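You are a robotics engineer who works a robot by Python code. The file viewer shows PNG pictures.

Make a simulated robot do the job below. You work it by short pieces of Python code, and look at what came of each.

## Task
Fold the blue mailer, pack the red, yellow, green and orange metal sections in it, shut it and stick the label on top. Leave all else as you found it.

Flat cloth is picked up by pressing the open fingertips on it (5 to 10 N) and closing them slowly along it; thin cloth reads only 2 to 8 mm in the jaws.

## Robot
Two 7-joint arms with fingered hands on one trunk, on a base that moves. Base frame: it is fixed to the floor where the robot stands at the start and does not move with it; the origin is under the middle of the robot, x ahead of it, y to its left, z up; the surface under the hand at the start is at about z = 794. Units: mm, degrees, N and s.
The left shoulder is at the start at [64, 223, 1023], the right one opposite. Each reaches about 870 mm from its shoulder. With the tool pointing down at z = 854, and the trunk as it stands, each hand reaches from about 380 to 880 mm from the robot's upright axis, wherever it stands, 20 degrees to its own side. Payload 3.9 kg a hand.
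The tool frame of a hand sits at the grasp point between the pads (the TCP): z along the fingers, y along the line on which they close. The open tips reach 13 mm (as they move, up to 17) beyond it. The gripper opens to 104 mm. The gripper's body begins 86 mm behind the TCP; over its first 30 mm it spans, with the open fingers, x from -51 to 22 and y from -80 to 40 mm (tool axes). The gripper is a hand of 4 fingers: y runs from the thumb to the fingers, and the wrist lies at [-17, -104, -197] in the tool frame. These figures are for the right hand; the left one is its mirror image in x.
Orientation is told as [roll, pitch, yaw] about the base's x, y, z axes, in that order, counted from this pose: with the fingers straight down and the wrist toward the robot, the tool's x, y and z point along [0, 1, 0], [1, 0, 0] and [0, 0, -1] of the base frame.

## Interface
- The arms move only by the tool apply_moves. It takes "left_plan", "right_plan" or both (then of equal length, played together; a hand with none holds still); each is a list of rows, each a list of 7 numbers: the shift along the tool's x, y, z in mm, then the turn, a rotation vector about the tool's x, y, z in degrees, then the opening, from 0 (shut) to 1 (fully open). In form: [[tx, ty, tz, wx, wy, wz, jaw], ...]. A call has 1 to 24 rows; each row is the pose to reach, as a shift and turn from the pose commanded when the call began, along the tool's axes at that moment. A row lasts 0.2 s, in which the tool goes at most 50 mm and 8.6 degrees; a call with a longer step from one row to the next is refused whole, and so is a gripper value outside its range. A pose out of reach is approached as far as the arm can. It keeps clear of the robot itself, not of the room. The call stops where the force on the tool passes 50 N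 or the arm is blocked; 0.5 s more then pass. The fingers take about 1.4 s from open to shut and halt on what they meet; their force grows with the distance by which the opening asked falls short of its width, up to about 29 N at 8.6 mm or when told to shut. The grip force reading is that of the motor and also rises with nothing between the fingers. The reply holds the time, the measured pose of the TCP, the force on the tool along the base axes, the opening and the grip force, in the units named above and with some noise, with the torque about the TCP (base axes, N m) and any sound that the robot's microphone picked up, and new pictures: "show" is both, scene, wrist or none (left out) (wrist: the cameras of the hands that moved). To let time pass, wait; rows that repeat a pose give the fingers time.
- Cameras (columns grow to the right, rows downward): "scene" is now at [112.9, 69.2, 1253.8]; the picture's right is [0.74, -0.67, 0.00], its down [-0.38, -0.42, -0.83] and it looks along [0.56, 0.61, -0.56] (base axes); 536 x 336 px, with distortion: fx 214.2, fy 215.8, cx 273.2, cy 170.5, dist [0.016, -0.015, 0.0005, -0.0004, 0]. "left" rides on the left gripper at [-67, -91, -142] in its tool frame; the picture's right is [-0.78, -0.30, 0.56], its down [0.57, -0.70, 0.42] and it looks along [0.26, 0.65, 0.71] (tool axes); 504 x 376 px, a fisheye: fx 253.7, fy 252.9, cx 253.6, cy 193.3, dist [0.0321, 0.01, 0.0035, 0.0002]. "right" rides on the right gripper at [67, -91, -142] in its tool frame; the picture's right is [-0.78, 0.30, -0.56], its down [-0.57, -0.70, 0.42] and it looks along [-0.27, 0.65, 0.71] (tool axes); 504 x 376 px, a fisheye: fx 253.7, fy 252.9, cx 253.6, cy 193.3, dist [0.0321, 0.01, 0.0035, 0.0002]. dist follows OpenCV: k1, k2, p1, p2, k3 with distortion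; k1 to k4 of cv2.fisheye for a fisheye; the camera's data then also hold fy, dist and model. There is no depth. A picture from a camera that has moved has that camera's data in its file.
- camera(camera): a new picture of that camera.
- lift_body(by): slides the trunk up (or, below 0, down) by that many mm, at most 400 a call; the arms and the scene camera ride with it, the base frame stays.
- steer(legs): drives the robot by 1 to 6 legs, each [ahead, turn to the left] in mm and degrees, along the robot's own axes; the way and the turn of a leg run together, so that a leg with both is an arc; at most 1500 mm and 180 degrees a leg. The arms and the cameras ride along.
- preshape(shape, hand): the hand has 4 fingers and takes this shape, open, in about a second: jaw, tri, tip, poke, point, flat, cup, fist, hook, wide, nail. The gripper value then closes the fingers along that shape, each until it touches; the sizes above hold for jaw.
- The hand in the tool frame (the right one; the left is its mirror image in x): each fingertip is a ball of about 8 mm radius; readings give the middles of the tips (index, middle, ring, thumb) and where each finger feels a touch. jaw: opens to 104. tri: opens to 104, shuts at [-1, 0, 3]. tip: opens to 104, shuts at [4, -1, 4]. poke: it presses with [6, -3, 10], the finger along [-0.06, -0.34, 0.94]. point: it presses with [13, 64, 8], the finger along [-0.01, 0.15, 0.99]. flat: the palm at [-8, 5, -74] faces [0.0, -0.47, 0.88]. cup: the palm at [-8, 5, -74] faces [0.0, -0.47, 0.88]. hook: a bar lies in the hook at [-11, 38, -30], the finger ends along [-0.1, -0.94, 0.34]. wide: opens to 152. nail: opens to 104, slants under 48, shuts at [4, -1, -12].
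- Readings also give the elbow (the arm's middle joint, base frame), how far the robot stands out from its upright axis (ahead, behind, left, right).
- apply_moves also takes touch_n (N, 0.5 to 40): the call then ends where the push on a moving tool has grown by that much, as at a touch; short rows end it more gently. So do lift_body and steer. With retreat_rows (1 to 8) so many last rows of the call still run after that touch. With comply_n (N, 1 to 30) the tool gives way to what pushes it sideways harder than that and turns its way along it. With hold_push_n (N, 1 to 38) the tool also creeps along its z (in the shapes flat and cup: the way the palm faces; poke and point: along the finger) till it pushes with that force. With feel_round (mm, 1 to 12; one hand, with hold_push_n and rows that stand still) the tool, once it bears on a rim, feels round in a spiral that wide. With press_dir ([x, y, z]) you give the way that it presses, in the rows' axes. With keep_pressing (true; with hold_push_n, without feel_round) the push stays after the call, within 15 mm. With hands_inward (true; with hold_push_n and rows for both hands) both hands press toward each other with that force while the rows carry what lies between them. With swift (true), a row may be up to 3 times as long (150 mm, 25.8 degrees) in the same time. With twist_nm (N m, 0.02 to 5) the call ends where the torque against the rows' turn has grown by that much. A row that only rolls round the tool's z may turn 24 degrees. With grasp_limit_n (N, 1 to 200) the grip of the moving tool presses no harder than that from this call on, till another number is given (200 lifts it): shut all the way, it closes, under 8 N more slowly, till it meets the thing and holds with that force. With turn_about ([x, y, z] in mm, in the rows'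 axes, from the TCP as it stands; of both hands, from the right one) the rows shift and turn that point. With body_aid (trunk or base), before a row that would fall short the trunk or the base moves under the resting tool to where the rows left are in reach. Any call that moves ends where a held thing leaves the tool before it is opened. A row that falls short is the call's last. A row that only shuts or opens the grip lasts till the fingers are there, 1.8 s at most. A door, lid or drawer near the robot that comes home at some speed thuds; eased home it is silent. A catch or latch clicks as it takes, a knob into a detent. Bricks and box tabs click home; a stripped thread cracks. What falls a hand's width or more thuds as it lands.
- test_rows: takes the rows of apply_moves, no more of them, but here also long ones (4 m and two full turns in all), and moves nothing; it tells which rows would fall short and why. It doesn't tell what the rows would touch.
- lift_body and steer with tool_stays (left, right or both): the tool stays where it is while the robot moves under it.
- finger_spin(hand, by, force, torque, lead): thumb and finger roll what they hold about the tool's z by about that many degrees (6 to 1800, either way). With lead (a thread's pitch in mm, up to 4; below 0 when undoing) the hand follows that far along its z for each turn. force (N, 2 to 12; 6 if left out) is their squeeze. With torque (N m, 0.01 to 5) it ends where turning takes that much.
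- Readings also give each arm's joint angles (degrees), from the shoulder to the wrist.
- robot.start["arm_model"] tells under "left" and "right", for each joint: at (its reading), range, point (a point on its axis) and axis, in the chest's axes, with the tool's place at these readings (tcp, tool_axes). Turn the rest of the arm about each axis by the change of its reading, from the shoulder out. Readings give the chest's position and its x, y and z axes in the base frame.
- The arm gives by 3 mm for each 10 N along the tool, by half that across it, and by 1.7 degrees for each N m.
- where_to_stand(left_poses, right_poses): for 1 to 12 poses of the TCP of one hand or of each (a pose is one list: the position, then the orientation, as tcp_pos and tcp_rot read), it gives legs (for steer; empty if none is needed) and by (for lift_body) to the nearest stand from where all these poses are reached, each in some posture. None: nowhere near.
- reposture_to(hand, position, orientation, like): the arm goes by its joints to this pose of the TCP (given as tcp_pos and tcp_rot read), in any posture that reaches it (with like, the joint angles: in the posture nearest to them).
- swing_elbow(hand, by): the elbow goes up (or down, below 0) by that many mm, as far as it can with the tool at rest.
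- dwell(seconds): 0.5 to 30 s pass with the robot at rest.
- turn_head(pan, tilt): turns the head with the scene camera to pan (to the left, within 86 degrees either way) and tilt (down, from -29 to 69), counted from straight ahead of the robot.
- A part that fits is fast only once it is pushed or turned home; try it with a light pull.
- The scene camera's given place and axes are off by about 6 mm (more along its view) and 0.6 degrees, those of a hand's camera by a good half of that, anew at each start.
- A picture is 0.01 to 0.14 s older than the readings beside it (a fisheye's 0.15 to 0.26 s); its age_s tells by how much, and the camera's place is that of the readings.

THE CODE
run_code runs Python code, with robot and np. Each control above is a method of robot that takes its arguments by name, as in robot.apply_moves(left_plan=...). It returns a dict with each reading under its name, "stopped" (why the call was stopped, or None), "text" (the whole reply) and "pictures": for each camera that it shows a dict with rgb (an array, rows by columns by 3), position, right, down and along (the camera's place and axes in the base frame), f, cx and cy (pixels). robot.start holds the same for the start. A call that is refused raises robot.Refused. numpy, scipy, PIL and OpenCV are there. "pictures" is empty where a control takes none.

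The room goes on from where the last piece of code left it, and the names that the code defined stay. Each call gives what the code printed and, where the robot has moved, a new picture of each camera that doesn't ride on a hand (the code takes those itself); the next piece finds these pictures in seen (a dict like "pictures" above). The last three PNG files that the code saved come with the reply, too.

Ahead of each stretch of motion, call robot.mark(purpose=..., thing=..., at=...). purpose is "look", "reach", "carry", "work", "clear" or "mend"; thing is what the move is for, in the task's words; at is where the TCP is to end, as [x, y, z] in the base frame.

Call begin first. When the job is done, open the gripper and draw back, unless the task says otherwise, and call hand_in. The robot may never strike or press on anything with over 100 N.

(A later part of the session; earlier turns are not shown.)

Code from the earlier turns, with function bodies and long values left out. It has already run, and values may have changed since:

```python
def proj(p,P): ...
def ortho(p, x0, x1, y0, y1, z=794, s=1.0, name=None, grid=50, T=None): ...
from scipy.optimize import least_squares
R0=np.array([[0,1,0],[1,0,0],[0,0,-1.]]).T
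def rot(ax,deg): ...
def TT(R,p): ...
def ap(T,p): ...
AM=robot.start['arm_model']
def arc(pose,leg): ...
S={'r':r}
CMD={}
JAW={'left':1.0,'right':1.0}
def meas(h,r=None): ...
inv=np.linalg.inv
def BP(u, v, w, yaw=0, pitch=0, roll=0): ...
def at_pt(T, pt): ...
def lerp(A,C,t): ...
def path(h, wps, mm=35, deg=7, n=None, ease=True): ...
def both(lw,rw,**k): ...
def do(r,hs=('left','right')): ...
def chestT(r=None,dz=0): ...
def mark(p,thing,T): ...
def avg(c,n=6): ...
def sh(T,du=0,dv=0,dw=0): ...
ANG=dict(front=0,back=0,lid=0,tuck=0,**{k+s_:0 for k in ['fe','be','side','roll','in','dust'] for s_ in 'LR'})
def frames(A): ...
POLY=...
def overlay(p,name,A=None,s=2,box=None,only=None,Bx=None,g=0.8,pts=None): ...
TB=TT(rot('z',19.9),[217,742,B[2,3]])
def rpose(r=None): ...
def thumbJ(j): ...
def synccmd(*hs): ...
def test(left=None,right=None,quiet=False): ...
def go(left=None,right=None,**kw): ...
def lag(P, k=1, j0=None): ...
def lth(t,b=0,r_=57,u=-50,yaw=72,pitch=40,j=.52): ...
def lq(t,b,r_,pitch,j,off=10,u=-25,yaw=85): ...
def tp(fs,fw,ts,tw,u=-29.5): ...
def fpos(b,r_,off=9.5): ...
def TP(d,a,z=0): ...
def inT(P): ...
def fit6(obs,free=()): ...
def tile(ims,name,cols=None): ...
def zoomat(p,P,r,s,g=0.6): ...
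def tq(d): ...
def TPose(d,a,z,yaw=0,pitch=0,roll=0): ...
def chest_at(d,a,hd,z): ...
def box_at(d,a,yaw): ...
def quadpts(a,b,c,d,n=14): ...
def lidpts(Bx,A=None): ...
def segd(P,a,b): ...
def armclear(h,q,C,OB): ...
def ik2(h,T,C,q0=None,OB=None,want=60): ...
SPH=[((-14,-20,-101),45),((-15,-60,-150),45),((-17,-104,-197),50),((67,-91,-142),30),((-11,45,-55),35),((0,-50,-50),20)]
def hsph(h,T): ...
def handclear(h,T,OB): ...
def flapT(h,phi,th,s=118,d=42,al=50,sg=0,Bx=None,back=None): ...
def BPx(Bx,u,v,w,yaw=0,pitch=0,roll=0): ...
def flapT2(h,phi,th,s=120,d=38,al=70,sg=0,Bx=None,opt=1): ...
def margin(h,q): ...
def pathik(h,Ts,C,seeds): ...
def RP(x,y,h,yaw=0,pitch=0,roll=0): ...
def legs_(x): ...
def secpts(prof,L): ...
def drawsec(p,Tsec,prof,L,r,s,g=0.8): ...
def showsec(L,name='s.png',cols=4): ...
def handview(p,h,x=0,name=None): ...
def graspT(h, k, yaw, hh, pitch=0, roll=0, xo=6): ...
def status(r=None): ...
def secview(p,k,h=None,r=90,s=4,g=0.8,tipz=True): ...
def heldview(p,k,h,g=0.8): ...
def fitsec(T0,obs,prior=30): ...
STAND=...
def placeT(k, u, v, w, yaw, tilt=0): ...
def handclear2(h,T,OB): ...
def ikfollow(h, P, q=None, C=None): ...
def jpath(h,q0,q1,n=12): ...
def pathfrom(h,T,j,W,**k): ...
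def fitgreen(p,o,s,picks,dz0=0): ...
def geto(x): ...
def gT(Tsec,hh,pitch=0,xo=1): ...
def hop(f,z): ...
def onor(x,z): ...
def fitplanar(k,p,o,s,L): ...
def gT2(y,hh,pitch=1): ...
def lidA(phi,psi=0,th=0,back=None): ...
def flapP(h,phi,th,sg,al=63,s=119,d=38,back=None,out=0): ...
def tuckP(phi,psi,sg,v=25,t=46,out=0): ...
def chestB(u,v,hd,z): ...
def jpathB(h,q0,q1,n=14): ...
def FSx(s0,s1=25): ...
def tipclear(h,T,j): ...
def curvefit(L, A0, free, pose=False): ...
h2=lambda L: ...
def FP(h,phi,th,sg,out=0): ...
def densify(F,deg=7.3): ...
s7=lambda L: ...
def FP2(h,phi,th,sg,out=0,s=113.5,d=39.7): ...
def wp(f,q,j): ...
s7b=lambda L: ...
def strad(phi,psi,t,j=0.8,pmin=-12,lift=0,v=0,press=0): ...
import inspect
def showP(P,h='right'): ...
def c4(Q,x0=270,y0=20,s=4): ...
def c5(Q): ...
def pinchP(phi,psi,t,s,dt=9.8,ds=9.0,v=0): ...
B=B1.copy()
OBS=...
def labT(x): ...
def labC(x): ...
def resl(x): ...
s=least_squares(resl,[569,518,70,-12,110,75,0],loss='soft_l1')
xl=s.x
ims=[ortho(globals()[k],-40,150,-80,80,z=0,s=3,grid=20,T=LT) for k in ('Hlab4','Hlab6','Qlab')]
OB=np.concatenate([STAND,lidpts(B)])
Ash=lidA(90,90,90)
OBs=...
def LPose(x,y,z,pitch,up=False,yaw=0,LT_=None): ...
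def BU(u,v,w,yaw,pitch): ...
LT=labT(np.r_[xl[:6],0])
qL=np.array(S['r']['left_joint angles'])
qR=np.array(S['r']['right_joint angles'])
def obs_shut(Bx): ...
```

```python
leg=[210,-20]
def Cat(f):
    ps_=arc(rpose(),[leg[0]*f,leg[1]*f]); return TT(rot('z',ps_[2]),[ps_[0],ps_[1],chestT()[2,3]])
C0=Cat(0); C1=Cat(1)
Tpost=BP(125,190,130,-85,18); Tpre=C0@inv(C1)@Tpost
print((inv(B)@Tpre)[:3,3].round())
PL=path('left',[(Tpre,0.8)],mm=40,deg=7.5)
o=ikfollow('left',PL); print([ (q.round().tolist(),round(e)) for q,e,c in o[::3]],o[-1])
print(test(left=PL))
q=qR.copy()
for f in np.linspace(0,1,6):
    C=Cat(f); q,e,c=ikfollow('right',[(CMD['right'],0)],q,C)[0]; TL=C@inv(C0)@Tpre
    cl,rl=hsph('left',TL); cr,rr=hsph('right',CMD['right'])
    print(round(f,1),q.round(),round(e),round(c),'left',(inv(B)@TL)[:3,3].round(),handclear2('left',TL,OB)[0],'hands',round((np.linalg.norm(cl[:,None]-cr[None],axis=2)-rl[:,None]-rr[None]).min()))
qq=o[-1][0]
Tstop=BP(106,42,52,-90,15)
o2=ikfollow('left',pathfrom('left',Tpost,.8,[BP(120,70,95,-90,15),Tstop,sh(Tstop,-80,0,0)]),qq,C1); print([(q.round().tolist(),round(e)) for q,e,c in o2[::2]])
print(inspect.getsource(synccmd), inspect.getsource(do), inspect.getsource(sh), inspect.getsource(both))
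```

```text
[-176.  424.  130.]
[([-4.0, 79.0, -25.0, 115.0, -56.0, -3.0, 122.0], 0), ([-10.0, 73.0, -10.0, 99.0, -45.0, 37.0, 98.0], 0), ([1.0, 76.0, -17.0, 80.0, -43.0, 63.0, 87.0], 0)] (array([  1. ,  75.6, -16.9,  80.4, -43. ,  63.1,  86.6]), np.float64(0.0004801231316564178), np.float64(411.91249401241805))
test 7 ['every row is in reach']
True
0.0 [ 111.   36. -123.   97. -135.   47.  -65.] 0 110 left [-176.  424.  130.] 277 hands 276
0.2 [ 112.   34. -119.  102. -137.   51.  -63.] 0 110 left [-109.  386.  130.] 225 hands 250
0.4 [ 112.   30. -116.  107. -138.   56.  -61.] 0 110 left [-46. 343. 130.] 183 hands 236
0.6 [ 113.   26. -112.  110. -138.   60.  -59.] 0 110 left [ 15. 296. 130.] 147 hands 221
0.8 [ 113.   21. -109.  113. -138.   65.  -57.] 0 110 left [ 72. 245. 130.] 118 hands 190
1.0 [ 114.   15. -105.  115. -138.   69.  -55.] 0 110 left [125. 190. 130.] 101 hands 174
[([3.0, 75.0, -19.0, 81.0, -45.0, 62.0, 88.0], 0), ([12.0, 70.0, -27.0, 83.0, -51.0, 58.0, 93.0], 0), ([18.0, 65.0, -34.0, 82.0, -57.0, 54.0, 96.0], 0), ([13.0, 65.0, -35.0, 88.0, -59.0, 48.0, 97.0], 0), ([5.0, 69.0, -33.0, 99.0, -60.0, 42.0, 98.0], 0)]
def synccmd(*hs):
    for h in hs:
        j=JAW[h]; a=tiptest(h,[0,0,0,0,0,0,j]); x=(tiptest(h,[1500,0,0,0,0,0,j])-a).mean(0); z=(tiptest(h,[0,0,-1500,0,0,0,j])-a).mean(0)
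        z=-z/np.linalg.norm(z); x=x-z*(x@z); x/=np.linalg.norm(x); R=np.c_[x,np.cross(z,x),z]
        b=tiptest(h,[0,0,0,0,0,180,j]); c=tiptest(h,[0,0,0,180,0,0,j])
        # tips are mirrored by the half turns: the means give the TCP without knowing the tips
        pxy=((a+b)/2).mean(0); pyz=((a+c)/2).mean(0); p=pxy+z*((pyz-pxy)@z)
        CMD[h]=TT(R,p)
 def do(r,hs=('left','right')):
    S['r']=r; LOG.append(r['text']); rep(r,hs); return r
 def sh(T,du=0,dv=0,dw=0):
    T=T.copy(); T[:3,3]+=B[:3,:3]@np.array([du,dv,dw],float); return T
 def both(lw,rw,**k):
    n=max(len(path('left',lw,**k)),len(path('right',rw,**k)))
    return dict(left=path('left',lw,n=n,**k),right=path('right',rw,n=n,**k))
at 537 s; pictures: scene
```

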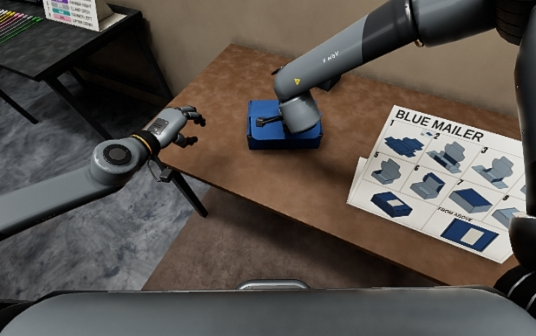

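```python
Tpost=BP(125,120,130,-85,18); Tpre=C0@inv(C1)@Tpost
for f in np.linspace(0,1,6):
    TL=Cat(f)@inv(C0)@Tpre; cl,rl=hsph('left',TL); cr,rr=hsph('right',CMD['right'])
    print((inv(B)@TL)[:3,3].round(),handclear2('left',TL,OB)[0],tipclear('left',TL,.8),'hands',round((np.linalg.norm(cl[:,None]-cr[None],axis=2)-rl[:,None]-rr[None]).min()))
mark('reach','blue mailer',Tpost)
go(left=path('left',[(Tpre,0.8)],mm=40,deg=7.5))
r=do(robot.steer(legs=[leg],tool_stays='right'))
synccmd('left','right'); print(ap(inv(B),chestT()[:3,3]).round(),rpose())
showP([(CMD['right'],JAW['right'])])
pl=avg('left',3); pr=avg('right',3); ps=avg('scene',3)
overlay(pl,'a.png',s=2,only=('lid','tuck','back','sideL')); overlay(pr,'b.png',s=2,only=('lid','tuck','front')); overlay(ps,'c.png',s=2,only=('lid','tuck','front'))
```

```text
[-152.  358.  130.] 209 196 hands 215
[-90. 318. 130.] 159 149 hands 195
[-31. 274. 130.] 121 104 hands 191
[ 24. 227. 130.] 94 63 hands 157
[ 77. 175. 130.] 82 45 hands 133
[125. 120. 130.] 89 58 hands 130
t 539.8 stopped: stopped in row 7 (right hand): the held thing left the tool; the commanded pose is now the measured one
  > right_touch: [-, -, -, [-0.3, -38.1, 9.5]]
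  > left joints allow a turn about the tool's z of: [290.0, -50.0]
  > stopped in row 7 (right hand): the held thing left the tool; the commanded pose is now the measured one
  left B [-152.5  357.9  132.9] [  0.2 -18.  -64.9] F [ 0.3 -0.6 -0.1] M [ 1. -1.  1.] w 82.6 gf 0.1 err [1.2 0.2] q [  7  70 -18  85 -53  59  97]
t 541.5 stopped: stopped in leg 1: the held thing left the tool; the commanded pose is now the measured one
  > right_touch: [-, -, -, [1.5, -40.2, 11.1]]
  > stopped in leg 1: the held thing left the tool; the commanded pose is now the measured one
  left B [-153.   358.9  140.4] [  0.2 -18.1 -64.9] F [-0.6 -0.1 -0.7] M [ 4. -0.  3.] w 82.6 gf 0.0 err [6.7 0.1] q [  6  70 -17  86 -53  59  98]
  right B [-63.5   0.8 139.6] [  0.2 -14.4  -0.6] F [-0.7  0.4  0.4] M [-2.  5.  4.] w 64.1 gf 0.0 err [12.8  0.3] q [ 114   37 -124   98 -133   46  -65]
[-677.   55.  427.] [141.9 -66.2  44.3]
[-61.   1. 138.] pitch 14.5 j 0.6 thumb [-99.   1. 125.] fing [-23.   0. 143.]
at 542 s; pictures: scene, a.png, b.png, c.png
```

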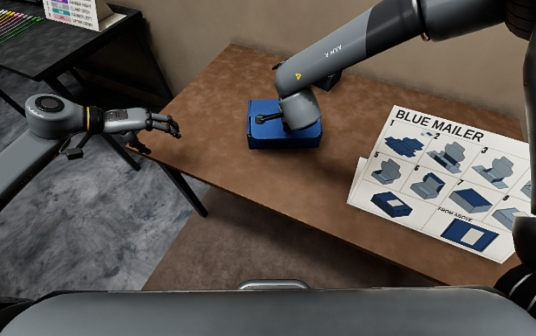

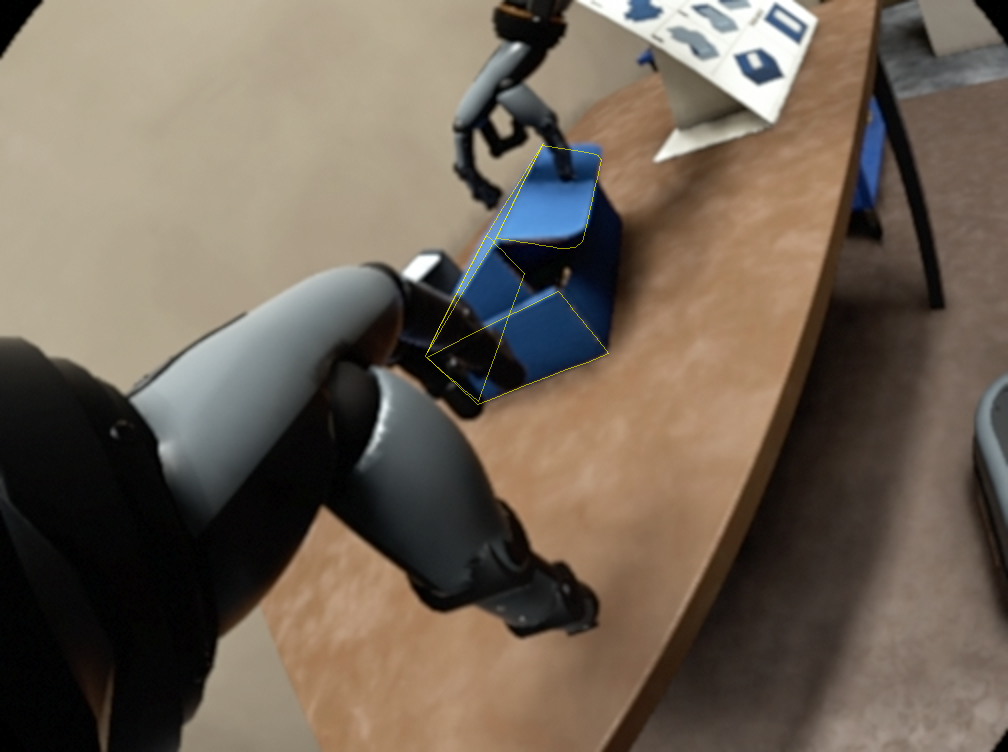

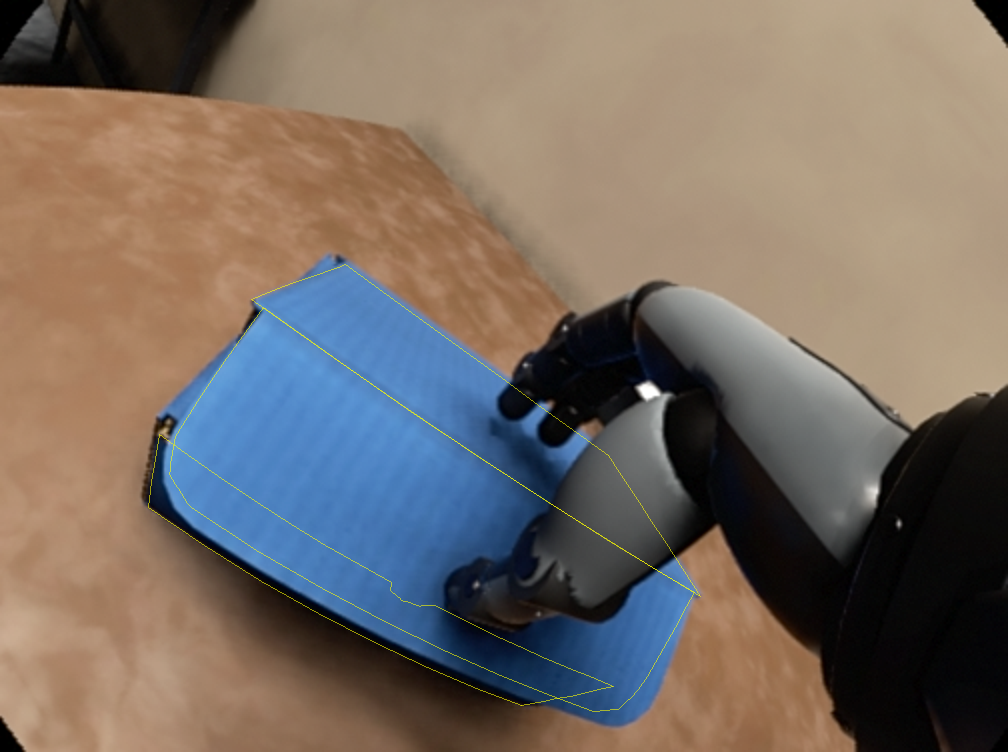

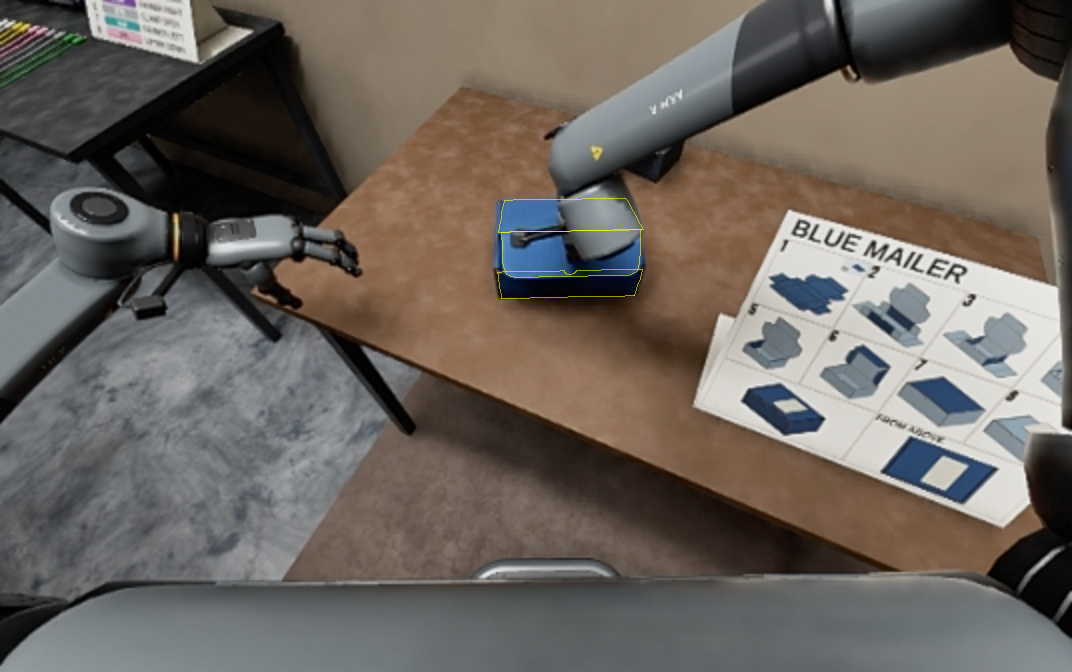

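```python
r=do(robot.steer(legs=[leg],tool_stays='right'))
synccmd('left','right'); print(ap(inv(B),chestT()[:3,3]).round(),rpose())
showP([(CMD['right'],JAW['right'])])
pl=avg('left',3); pr=avg('right',3); ps=avg('scene',3)
overlay(pl,'a.png',s=2,only=('lid','tuck','back','sideL')); overlay(pr,'b.png',s=2,only=('lid','tuck','front')); overlay(ps,'c.png',s=2,only=('lid','tuck','front'))
```

```text
t 546.5 stopped: None
  > right_touch: [-, -, -, [0.3, -39.9, 11.1]]
  left B [126.2 118.8 139.3] [  0.1 -18.2 -85.1] F [0.  1.6 0.7] M [2. 4. 3.] w 82.6 gf 0.1 err [368.3  20.2] q [  7  70 -18  86 -53  59  97]
  right B [-60.   -1.5 139. ] [  0.2 -14.4  -0.9] F [-1.3 -0.7  0.4] M [1. 4. 6.] w 64.0 gf 0.1 err [2.8 0.3] q [ 119   15 -106  116 -135   67  -54]
[-470.   15.  426.] [315.7  53.4  24.1]
[-60.  -1. 141.] pitch 14.4 j 0.6 thumb [-97.  -1. 128.] fing [-21.  -2. 147.]
at 547 s; pictures: scene, a.png, b.png, c.png
```

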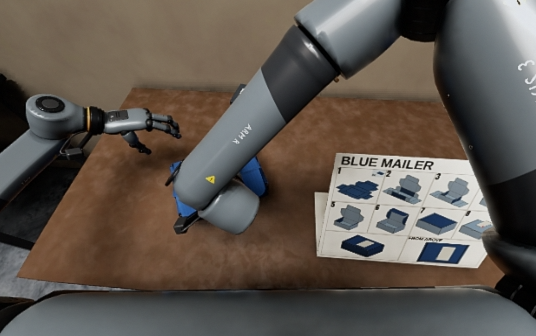

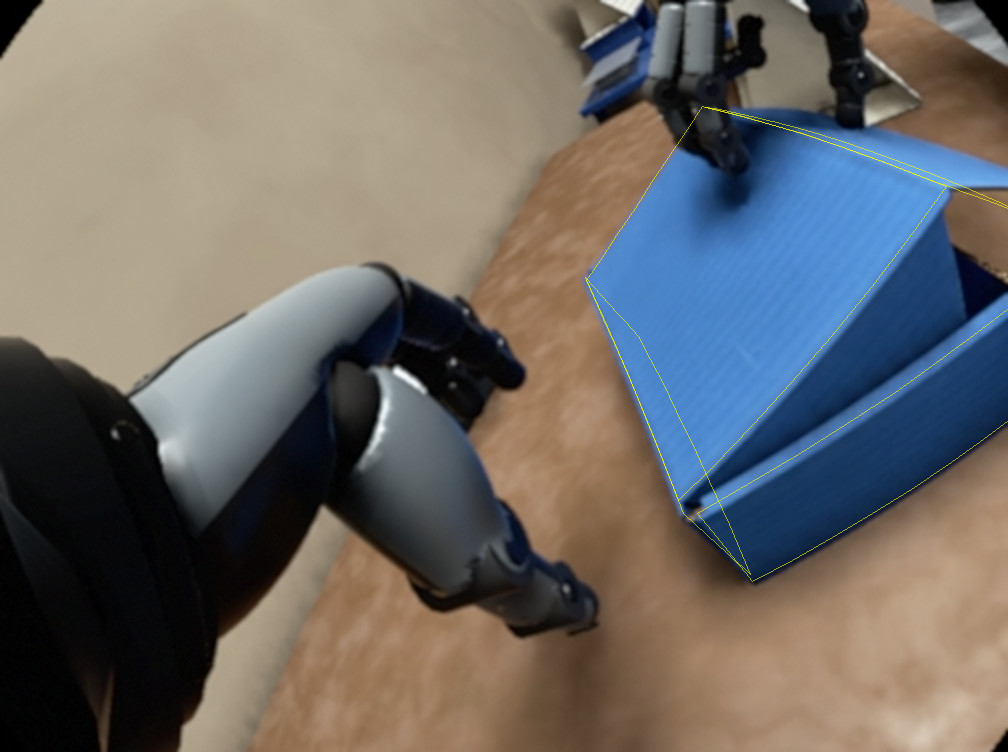

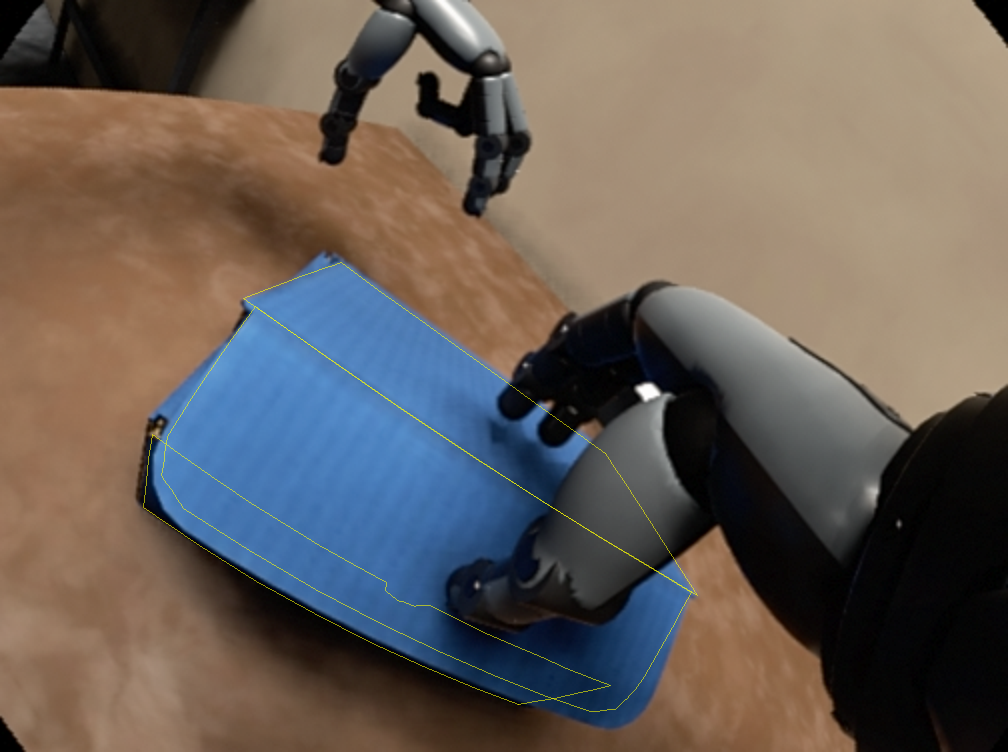

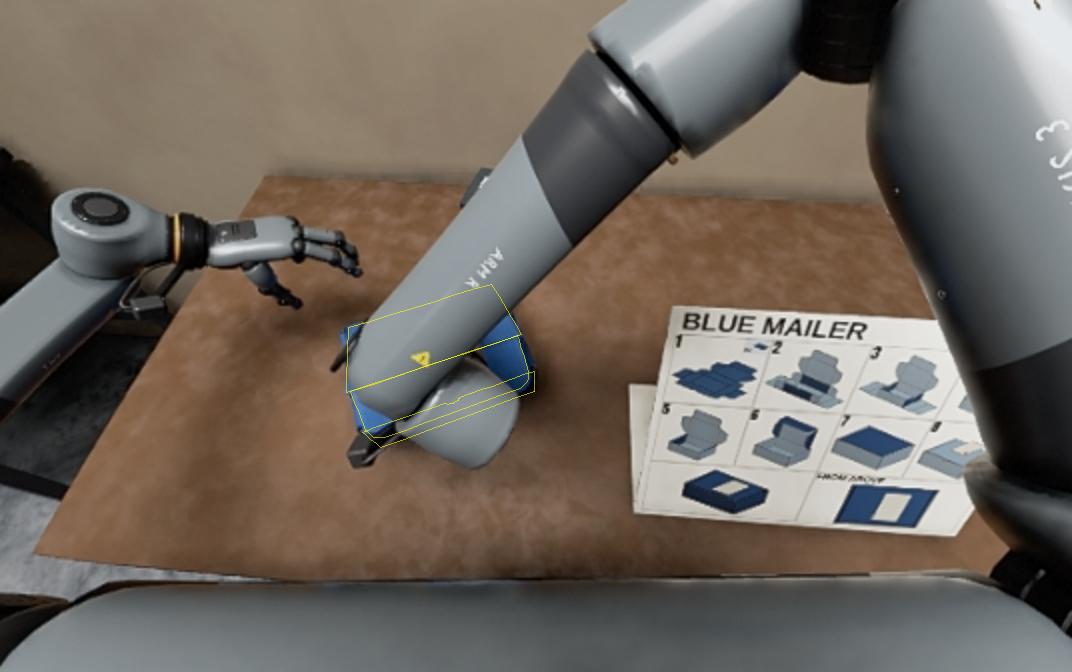

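```python
def thumbP(phi,psi,t,pitch,j=0.6,dt=9.0,v=0):
    a=ap(frames(lidA(phi,psi))['tuck'],[316+t,v,1.5-dt]); return at_pt(BP(*a,0,pitch),thumbJ(j))
Tst=BP(104,42,48,-90,15)
PL1=path('left',[BP(119,62,105,-89,16),sh(Tst,9,0,0)],mm=28)
KS=[(67,56,40,14.5,0),(66.5,63,41,15.5,-12),(65.5,72,42,17,-25),(63,82,43,19,-40),(61,92,44,20.5,-55),(60.5,103,45,21,-70)]
WR=[(sh(thumbP(*k[:4]),k[4],0,0),0.6) for k in KS]; WL=[(sh(Tst,k[4],0,0),0.8) for k in KS]
def dens(W,m):
    out=[W[0]]
    for a,b in zip(W[:-1],W[1:]): out+=[(lerp(a[0],b[0],(i+1)/m),a[1]+(b[1]-a[1])*(i+1)/m) for i in range(m)]
    return out
PR=[(CMD['right'],0.6)]*len(PL1)+dens(WR,2); PLf=PL1+dens(WL,2)
for k,(T,j) in zip(KS,WR):
    Fm=frames(lidA(*k[:2])); print(k,'finger over lid',round(-ap(inv(B@Fm['lid']),ap(sh(T,-k[4],0,0),[0,8+51*j,4]))[2]+1.5,1),'tip',ap(Fm['tuck'],[385,0,1.5]).round())
showP([(CMD['right'],.6)]+WR)
print(len(PR),test(left=PLf,right=PR))
o=ikfollow('right',dens(WR,1)); print([(q.round().tolist(),round(e)) for q,e,c in o])
```

```text
(67, 56, 40, 14.5, 0) finger over lid 18.7 tip [-117.    0.  103.]
(66.5, 63, 41, 15.5, -12) finger over lid 16.1 tip [-112.    0.   98.]
(65.5, 72, 42, 17, -25) finger over lid 14.0 tip [-104.    0.   93.]
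(63, 82, 43, 19, -40) finger over lid 14.3 tip [-94.   0.  94.]
(61, 92, 44, 20.5, -55) finger over lid 14.6 tip [-83.   0.  94.]
(60.5, 103, 45, 21, -70) finger over lid 13.9 tip [-71.   0.  90.]
[-60.  -1. 141.] pitch 14.4 j 0.6 thumb [-97.  -1. 128.] fing [-21.  -2. 147.]
[-60.   0. 139.] pitch 14.5 j 0.6 thumb [-98.   0. 126.] fing [-22.   0. 145.]
[-71.  -0. 136.] pitch 15.5 j 0.6 thumb [-108.   -0.  122.] fing [-32.  -0. 142.]
[-80.   0. 134.] pitch 17.0 j 0.6 thumb [-118.    0.  119.] fing [-42.   0. 141.]
[-90.   0. 136.] pitch 19.0 j 0.6 thumb [-127.    0.  120.] fing [-52.   0. 145.]
[-99.   0. 137.] pitch 20.5 j 0.6 thumb [-135.    0.  120.] fing [-61.   0. 146.]
[-107.    0.  133.] pitch 21.0 j 0.6 thumb [-143.    0.  116.] fing [-69.   0. 143.]
test 17 ['every row is in reach']
17 True
[([119.0, 15.0, -106.0, 116.0, -135.0, 67.0, -54.0], 0), ([119.0, 14.0, -106.0, 118.0, -137.0, 69.0, -51.0], 0), ([119.0, 13.0, -106.0, 120.0, -138.0, 72.0, -48.0], 0), ([120.0, 11.0, -106.0, 122.0, -139.0, 76.0, -45.0], 0), ([120.0, 9.0, -106.0, 123.0, -140.0, 78.0, -43.0], 0), ([121.0, 8.0, -106.0, 124.0, -140.0, 80.0, -41.0], 0)]
at 547 s; pictures: scene
```

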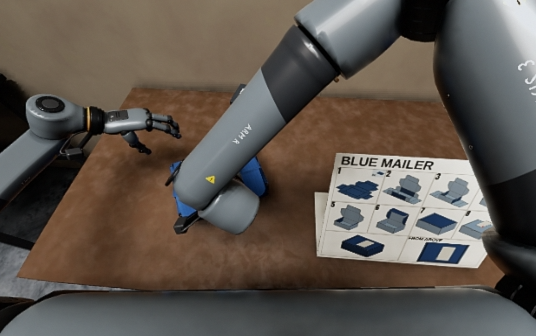

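```python
mark('reach','blue mailer',Tst)
go(left=PL1)
mark('work','blue mailer',WR[3][0])
r=go(left=dens(WL[:4],2),right=dens(WR[:4],2))
Bx=sh(B,-40,0,0)
pl=avg('left',3); pr=avg('right',3)
overlay(pl,'a.png',lidA(63,82,90),s=2,only=('lid','tuck','back','sideL'),Bx=Bx); overlay(pr,'b.png',lidA(63,82,90),s=3,box=(40,100,400,376),only=('lid','tuck','front'),Bx=Bx)
```

```text
t 548.2 stopped: None
  > right_touch: [-, -, -, [3.1, -44.0, 12.4]]
  > left joints allow a turn about the tool's z of: [360.0, -40.0]
  left B [111.9  42.1  45.8] [  0.1 -15.1 -90.2] F [-0.2  0.2 -0.2] M [ 1. -2. -1.] w 82.7 gf 0.1 err [2.5 0.2] q [ 17  58 -32  79 -62  54  95]
t 550.1 stopped: None
  > left_touch: [[-20.3, 48.5, -19.5], -, -, -]
  > right_touch: [-, -, -, [0.1, -39.7, 8.7]]
  > left joints allow a turn about the tool's z of: [360.0, -30.0]
  > right joints allow a turn about the tool's z of: [320.0, -120.0]
  left B [66.9 42.6 46.7] [  0.1 -15.  -89.6] F [ 4.7  0.1 -3.5] M [ 9. 13. 17.] w 82.5 gf 0.1 err [3.2 0.5] q [  9  63 -30  90 -63  49  99]
  right B [-91.8   0.3 137.6] [  0.2 -18.9   0.3] F [-4.  -0.8  1.6] M [ 3. 13.  1.] w 63.7 gf 0.1 err [2.5 0.4] q [ 119   12 -105  122 -140   76  -46]
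at 550 s; pictures: scene, a.png, b.png
```

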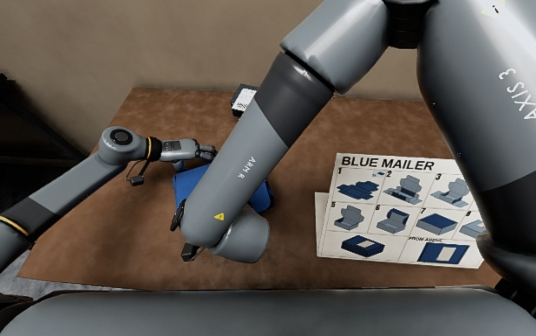

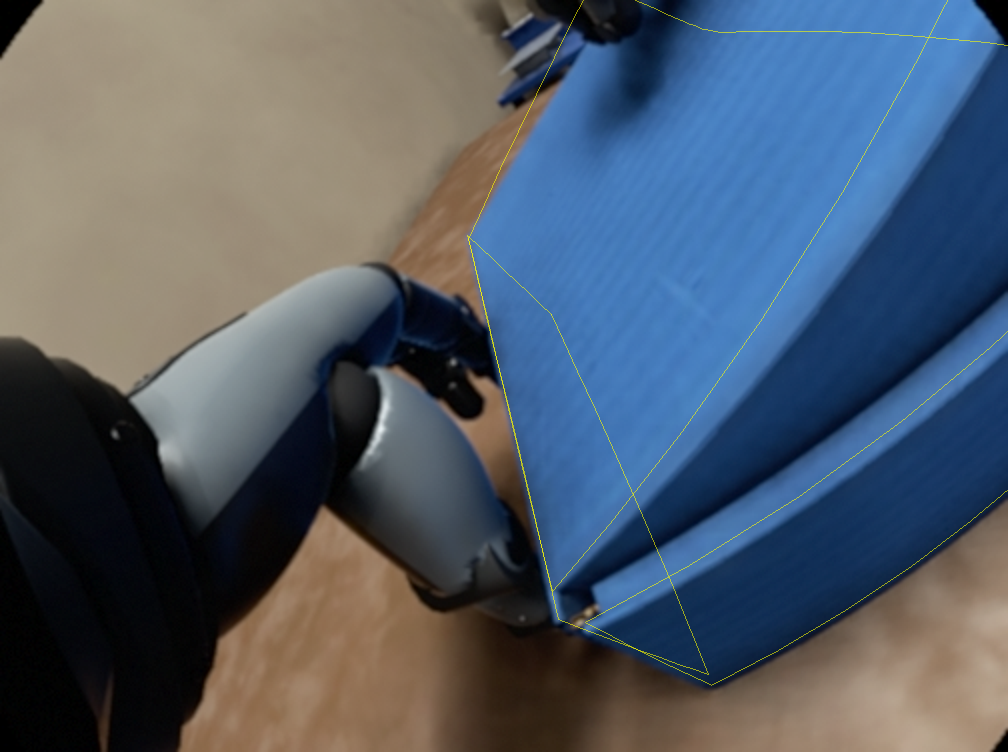

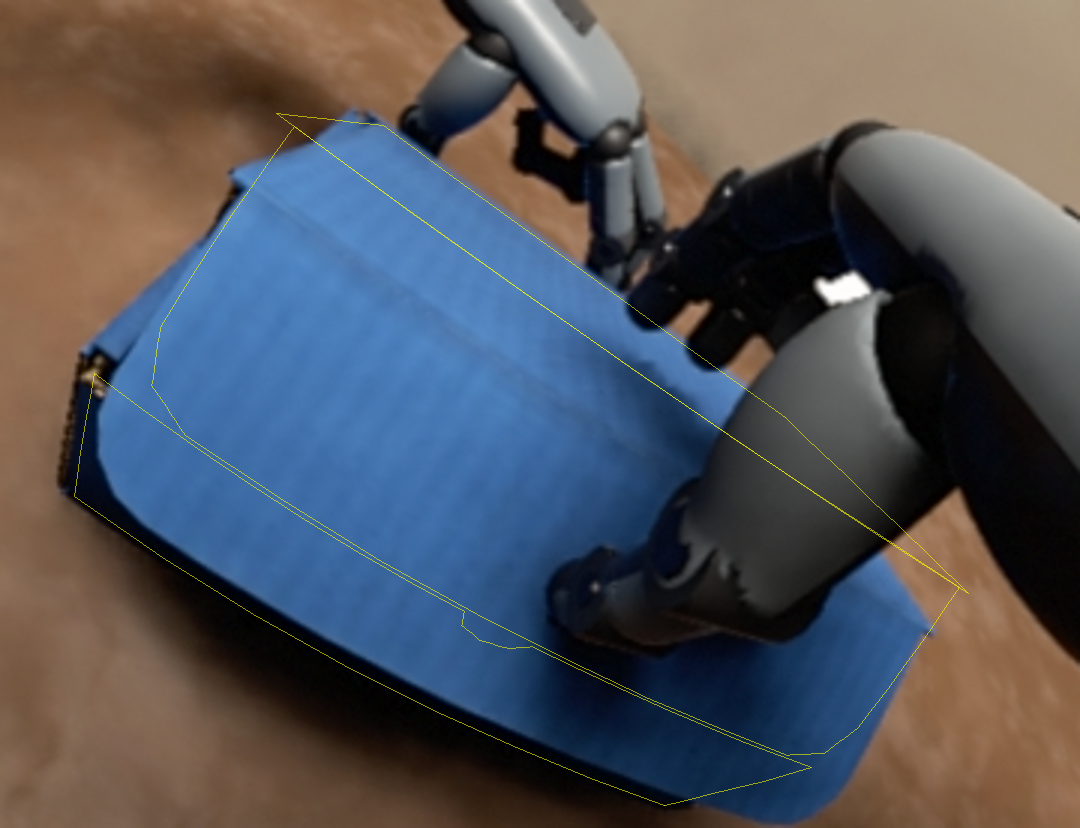

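```python
def c3(Q): return [(40+a/3,100+b/3) for a,b in Q]
Bold=B.copy(); B=Bx.copy()
L=[(pr,c3([(231,172)]),'lid',[(316,113)]),(pr,c3([(936,633)]),'lid',[(316,-113)]),
   (pr,c3([(300,222),(450,325),(600,428)]),'lid',[(316,-113),(316,113)]),
   (pr,c3([(130,368),(99,425),(110,487),(150,530),(300,622),(500,730),(700,806),(790,824),(830,803),(880,725)]),'tuck',POLY['tuck'][::-1]),
   (pr,c3([(66,494)]),'base',[(-82,123.75)]),
   (pl,h2([(712,687)]),'base',[(80.5,123.75)]),(pl,h2([(860,605),(1000,498)]),'base',[(80.5,123.75),(-80.5,123.75)]),
   (pl,h2([(490,330),(520,460),(545,570)]),'lid',[(157.5,-113),(157.5,113)]),
   (pl,h2([(500,185),(540,118),(580,50)]),'lid',[(157.5,-113),(316,-113)]),
   (pl,h2([(660,470),(770,338),(880,195),(970,70)]),'lid',[(157.5,113),(316,113)]),
  ]
A1,B1=curvefit(L,lidA(69,65,90),['lid','tuck'],pose=True)
print('phi',A1['lid']+A1['back']-90)
Fm=frames(A1); print('thumb in tuck',ap(inv(B1@Fm['tuck']),ap(meas('right'),thumbJ(.6))).round(1),'tip',ap(Fm['tuck'],[385,0,1.5]).round(),'crease',ap(Fm['tuck'],[316,0,1.5]).round())
overlay(pl,'a.png',A1,s=2,only=('lid','tuck','back','sideL'),Bx=B1); overlay(pr,'b.png',A1,s=3,box=(40,100,400,376),only=('lid','tuck','front'),Bx=B1)
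```

```text
{'lid': np.float64(73.4), 'tuck': np.float64(58.1)} [-0.5 -1.  -0.4] [ 2.6  1.4 -0.4  1.1  0.1  1.2  0.7  1.6  1.1  2.6  3.   2.1  3.3  1.8  1.8  3.3  1.5 -0.6 -0.4 -0.9 -3.1  3.6  1.6  0.6  0.4  0.5  0.4  0.7  2.1  1.5  3.6
  3.3  0.7]
phi 68.83765499862221
thumb in tuck [345.6   0.5  -3.7] tip [-116.    0.   94.] crease [-61.   0. 135.]
at 550 s; pictures: a.png, b.png
```

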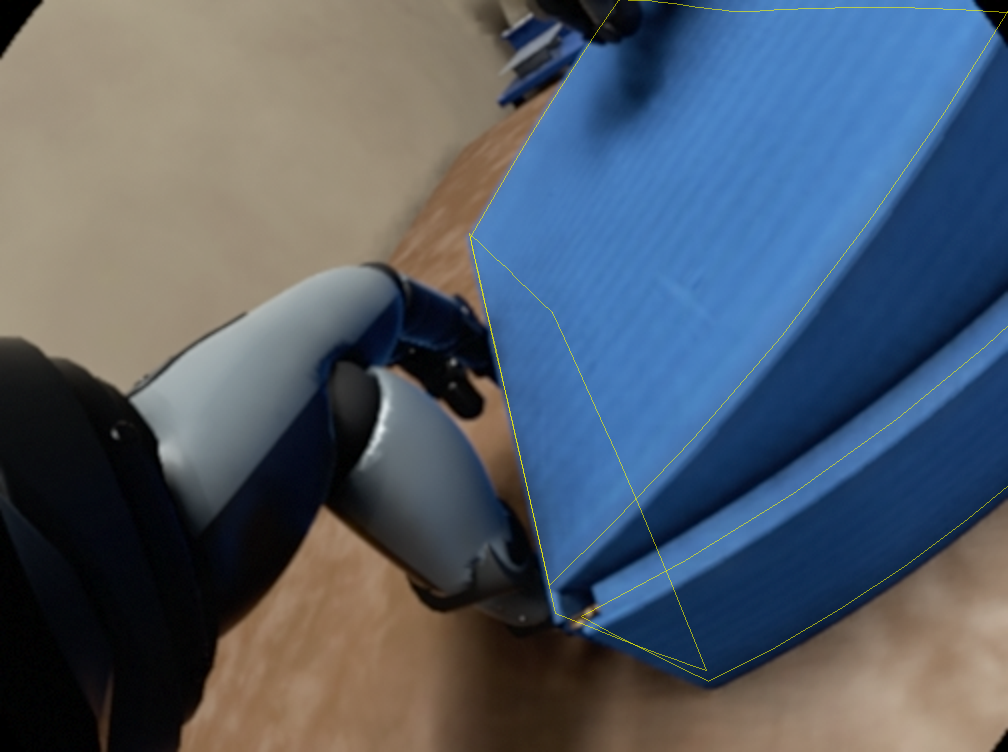

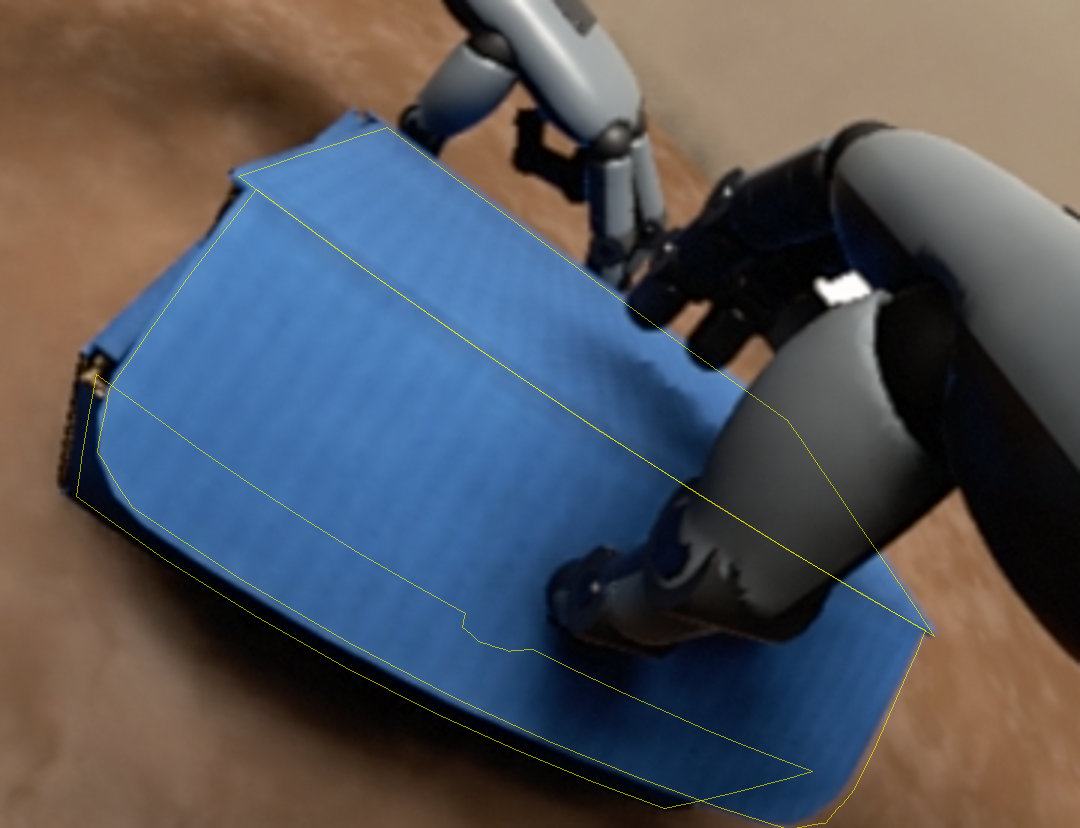

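```python
A1,B1=curvefit(L,lidA(69,65,90),['back','lid','tuck'],pose=True)
print('phi',A1['lid']+A1['back']-90)
Fm=frames(A1); print('thumb in tuck',ap(inv(B1@Fm['tuck']),ap(meas('right'),thumbJ(.6))).round(1),'tip',ap(Fm['tuck'],[385,0,1.5]).round(),'crease',ap(Fm['tuck'],[316,0,1.5]).round())
B=B1.copy(); ANG.update({k:A1[k] for k in ('back','lid','tuck')})
T1=at_pt(BP(-140,0,128,0,29),thumbJ(1))
P=path('right',[(sh(CMD['right'],-8,0,16),0.7),(T1,0.95)],mm=22,deg=5)
showP(P)
o=ikfollow('right',P); print([(q.round().tolist(),round(e)) for q,e,c in o])
mark('mend','blue mailer',T1)
go(right=P)
do(robot.preshape(shape='jaw',hand='right'),('right',)); JAW['right']=1.0; synccmd('right')
pl=avg('left',3); pr=avg('right',3)
overlay(pl,'a.png',lidA(68,50,90,back=ANG['back']),s=2,only=('lid','tuck','back','sideL')); overlay(pr,'b.png',lidA(68,50,90,back=ANG['back']),s=3,box=(40,100,400,376),only=('lid','tuck','front'))
```

```text
{'back': np.float64(86.0), 'lid': np.float64(72.8), 'tuck': np.float64(58.3)} [ 0.2 -1.  -0.4] [ 2.6  1.4 -0.2  1.1  0.   1.2  0.7  1.6  1.2  2.5  2.9  2.   3.3  1.8  1.7  3.3  1.6 -0.2 -0.7 -1.7 -2.6  3.5  1.7  0.8  0.7  0.9  0.3  0.7  2.   1.6  3.7
  3.3  0.6]
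phi 68.80743348900887
thumb in tuck [345.5   0.5  -3.6] tip [-117.    0.   94.] crease [-62.   0. 136.]
[-55.   1. 146.] pitch 19.0 j 0.66 thumb [-95.   0. 129.] fing [-14.   1. 156.]
[-67.   0. 154.] pitch 22.0 j 0.77 thumb [-111.    0.  134.] fing [-21.   1. 168.]
[-80.   0. 156.] pitch 26.5 j 0.89 thumb [-128.    0.  131.] fing [-31.   0. 177.]
[-87.   0. 158.] pitch 29.0 j 0.95 thumb [-138.   -0.  129.] fing [-36.   0. 182.]
[([120.0, 12.0, -105.0, 123.0, -138.0, 76.0, -46.0], 0), ([122.0, 11.0, -104.0, 126.0, -139.0, 81.0, -42.0], 0), ([123.0, 6.0, -104.0, 128.0, -140.0, 88.0, -36.0], 0), ([125.0, 3.0, -104.0, 128.0, -140.0, 91.0, -33.0], 0)]
test 4 ["right hand would fall short: row 4 (row 4: the arm would meet the robot's body; short by 9.0 mm and 3.0 degrees; the last pose is in reach with the trunk moved by 100.0 mm; with body_aid the robot looks for a place from which the rows are in reach)"]
Traceback (most recent call last):
  File "code267", line 10, in <module>
    go(right=P)
    ~~^^^^^^^^^
  File "code39", line 19, in go
    if not test(left,right,quiet=True): raise RuntimeError('not in reach')
                                        ^^^^^^^^^^^^^^^^^^^^^^^^^^^^^^^^^^
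RuntimeError: not in reach
at 550 s; pictures: scene
```

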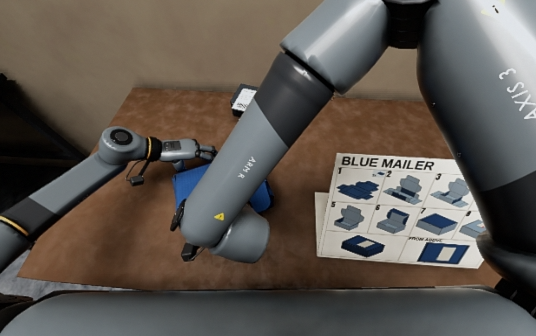

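```python
def TH(u,w,pitch,j,yaw=0,v=0,roll=0): return (at_pt(BP(u,v,w,yaw,pitch,roll),thumbJ(j)),j)
for nm,W in [('a',[(sh(CMD['right'],-8,0,14),0.7),TH(-136,122,24,.9),TH(-139,97,26,1)]),
             ('b',[(sh(CMD['right'],-8,0,14),0.7),TH(-136,122,24,.9),TH(-139,97,26,1),TH(-110,96,29,1),TH(-82,88,31,1)]),
             ('c',[(sh(CMD['right'],-8,0,14),0.7),TH(-136,122,24,1),TH(-139,97,26,1),TH(-125,96,29,1),TH(-112,88,31,1)]),
             ('d',[(sh(CMD['right'],-8,0,14),0.7),TH(-140,125,26,1),TH(-146,100,28,1)])]:
    print(nm); test(right=path('right',W,mm=20,deg=5))
```

```text
a
test 4 ["right hand would fall short: row 3, 4 (row 3: the arm would meet the robot's body; short by 3.0 mm and 1.0 degrees; the last pose is in reach with the trunk moved by 50.0 mm; with body_aid the robot looks for a place from which the rows are in reach)"]
b
test 7 ["right hand would fall short: row 4 (row 4: the arm would meet the robot's body; short by 16.0 mm and 2.0 degrees; another posture of the arm reaches the last pose; with body_aid the robot looks for a place from which the rows are in reach)"]
c
test 6 ["right hand would fall short: row 4, 5 (row 4: the arm would meet the robot's body; short by 7.0 mm and 1.0 degrees; another posture of the arm reaches the last pose; with body_aid the robot looks for a place from which the rows are in reach)"]
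d
test 5 ["right hand would fall short: row 4, 5 (row 4: the arm would meet the robot's body; short by 15.0 mm and 2.0 degrees; the last pose is in reach with the trunk moved by 50.0 mm; with body_aid the robot looks for a place from which the rows are in reach)"]
at 550 s; pictures: scene
```

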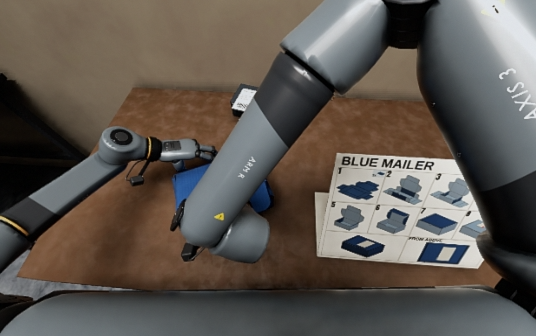

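```python
for yaw,roll in ((8,0),(15,0),(0,-10),(0,10),(8,10),(8,-10)):
    W=[(sh(CMD['right'],-8,0,14),0.7),TH(-138,124,24,.9,yaw,0,roll),TH(-143,98,27,1,yaw,0,roll),TH(-125,96,29,1,yaw,0,roll),TH(-112,88,31,1,yaw,0,roll)]
    print(yaw,roll,'wrist',ap(inv(B)@W[2][0],[-17,-104,-197]).round()); P=path('right',W,mm=15,deg=5); test(right=P)
    print('    ',[q.round().tolist() for q,e,c in ikfollow('right',P)[3::3]])
print([l for l in S['r']['text'].split('\n') if 'stands' in l or 'ahead' in l or 'elbow' in l or 'chest' in l])
```

```text
8 0 wrist [-268.  -35.  254.]
test 8 ['every row is in reach']
     [[124.0, 7.0, -106.0, 130.0, -146.0, 82.0, -38.0], [123.0, -1.0, -112.0, 125.0, -152.0, 86.0, -31.0]]
15 0 wrist [-263.  -50.  254.]
test 9 ['every row is in reach']
     [[124.0, 11.0, -106.0, 131.0, -148.0, 77.0, -41.0], [123.0, 3.0, -112.0, 130.0, -157.0, 83.0, -34.0]]
0 -10 wrist [-271.   18.  254.]
test 8 ["right hand would fall short: row 4, 5, 6, 7, 8 (row 4: the arm would meet the robot's body; short by 11.0 mm and 4.0 degrees; another posture of the arm reaches the last pose; with body_aid the robot looks for a place from which the rows are in reach)"]
     [[125.0, 0.0, -102.0, 121.0, -130.0, 90.0, -44.0], [125.0, -7.0, -108.0, 116.0, -134.0, 92.0, -38.0]]
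0 10 wrist [-269.  -51.  249.]
test 8 ['every row is in reach']
     [[120.0, 10.0, -108.0, 133.0, -151.0, 84.0, -29.0], [121.0, 1.0, -114.0, 127.0, -156.0, 88.0, -22.0]]
8 10 wrist [-260.  -68.  249.]
test 9 ["right hand would fall short: row 9 (row 9: the arm would meet the robot's body; short by 8.0 mm and 1.0 degrees; another posture of the arm reaches the last pose; with body_aid the robot looks for a place from which the rows are in reach)"]
     [[122.0, 13.0, -108.0, 133.0, -152.0, 77.0, -35.0], [121.0, 5.0, -114.0, 132.0, -163.0, 83.0, -25.0]]
8 -10 wrist [-273.   -0.  254.]
test 8 ["right hand would fall short: row 4, 5, 6, 7, 8 (row 4: the arm would meet the robot's body; short by 8.0 mm and 3.0 degrees; another posture of the arm reaches the last pose; with body_aid the robot looks for a place from which the rows are in reach)"]
     [[126.0, 2.0, -103.0, 125.0, -136.0, 86.0, -45.0], [125.0, -6.0, -109.0, 120.0, -141.0, 89.0, -39.0]]
['left_elbow: [244.5, 535.0, 1074.6]', 'right_elbow: [676.6, 80.3, 1349.7]', 'stands out: [539.0, 235.0, 544.0, 292.0]', 'chest position: [315.9, 53.9, 1215.2]', 'chest axes: [[0.9123, 0.4096, -0.0002], [-0.4096, 0.9123, -0.0002], [0.0001, 0.0002, 1.0]]']
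at 550 s; pictures: scene
```

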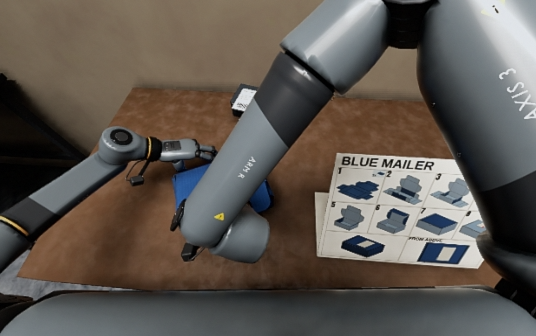

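```python
P=path('right',[(sh(CMD['right'],-8,0,14),0.7),TH(-143,119,25,1,9)],mm=20,deg=5)
mark('mend','blue mailer',P[-1][0])
go(right=P)
do(robot.preshape(shape='jaw',hand='right'),('right',)); JAW['right']=1.0; synccmd('right')
pl=avg('left',3); pr=avg('right',3)
overlay(pl,'a.png',lidA(68,50,90),s=2,only=('lid','tuck','back','sideL')); overlay(pr,'b.png',lidA(68,50,90),s=3,box=(40,100,400,376),only=('lid','tuck','front'))
```

```text
t 552.4 stopped: None
  > left_touch: [[-20.4, 50.0, -19.6], -, -, -]
  > right_touch: [[14.0, 54.6, 6.4], -, -, -]
  > right joints allow a turn about the tool's z of: [0.0, -20.0]
  right B [-89.3   9.  146. ] [  0.1 -24.9   9. ] F [0.1 0.6 0.8] M [ 5. -9.  1.] w 96.1 gf 0.0 err [0.9 0.1] q [ 115   12 -104  131 -152   86  -46]
t 553.6 stopped: None
  > left_touch: [[-19.8, 48.7, -19.1], -, -, -]
  right B [-89.4   8.5 145.7] [  0.1 -24.8   9. ] F [-0.1  0.6 -0.3] M [-2. -2.  1.] w 95.3 gf 0.1 err [0.5 0.2] q [ 115   12 -104  131 -152   86  -46]
at 559 s; pictures: scene, a.png, b.png
```

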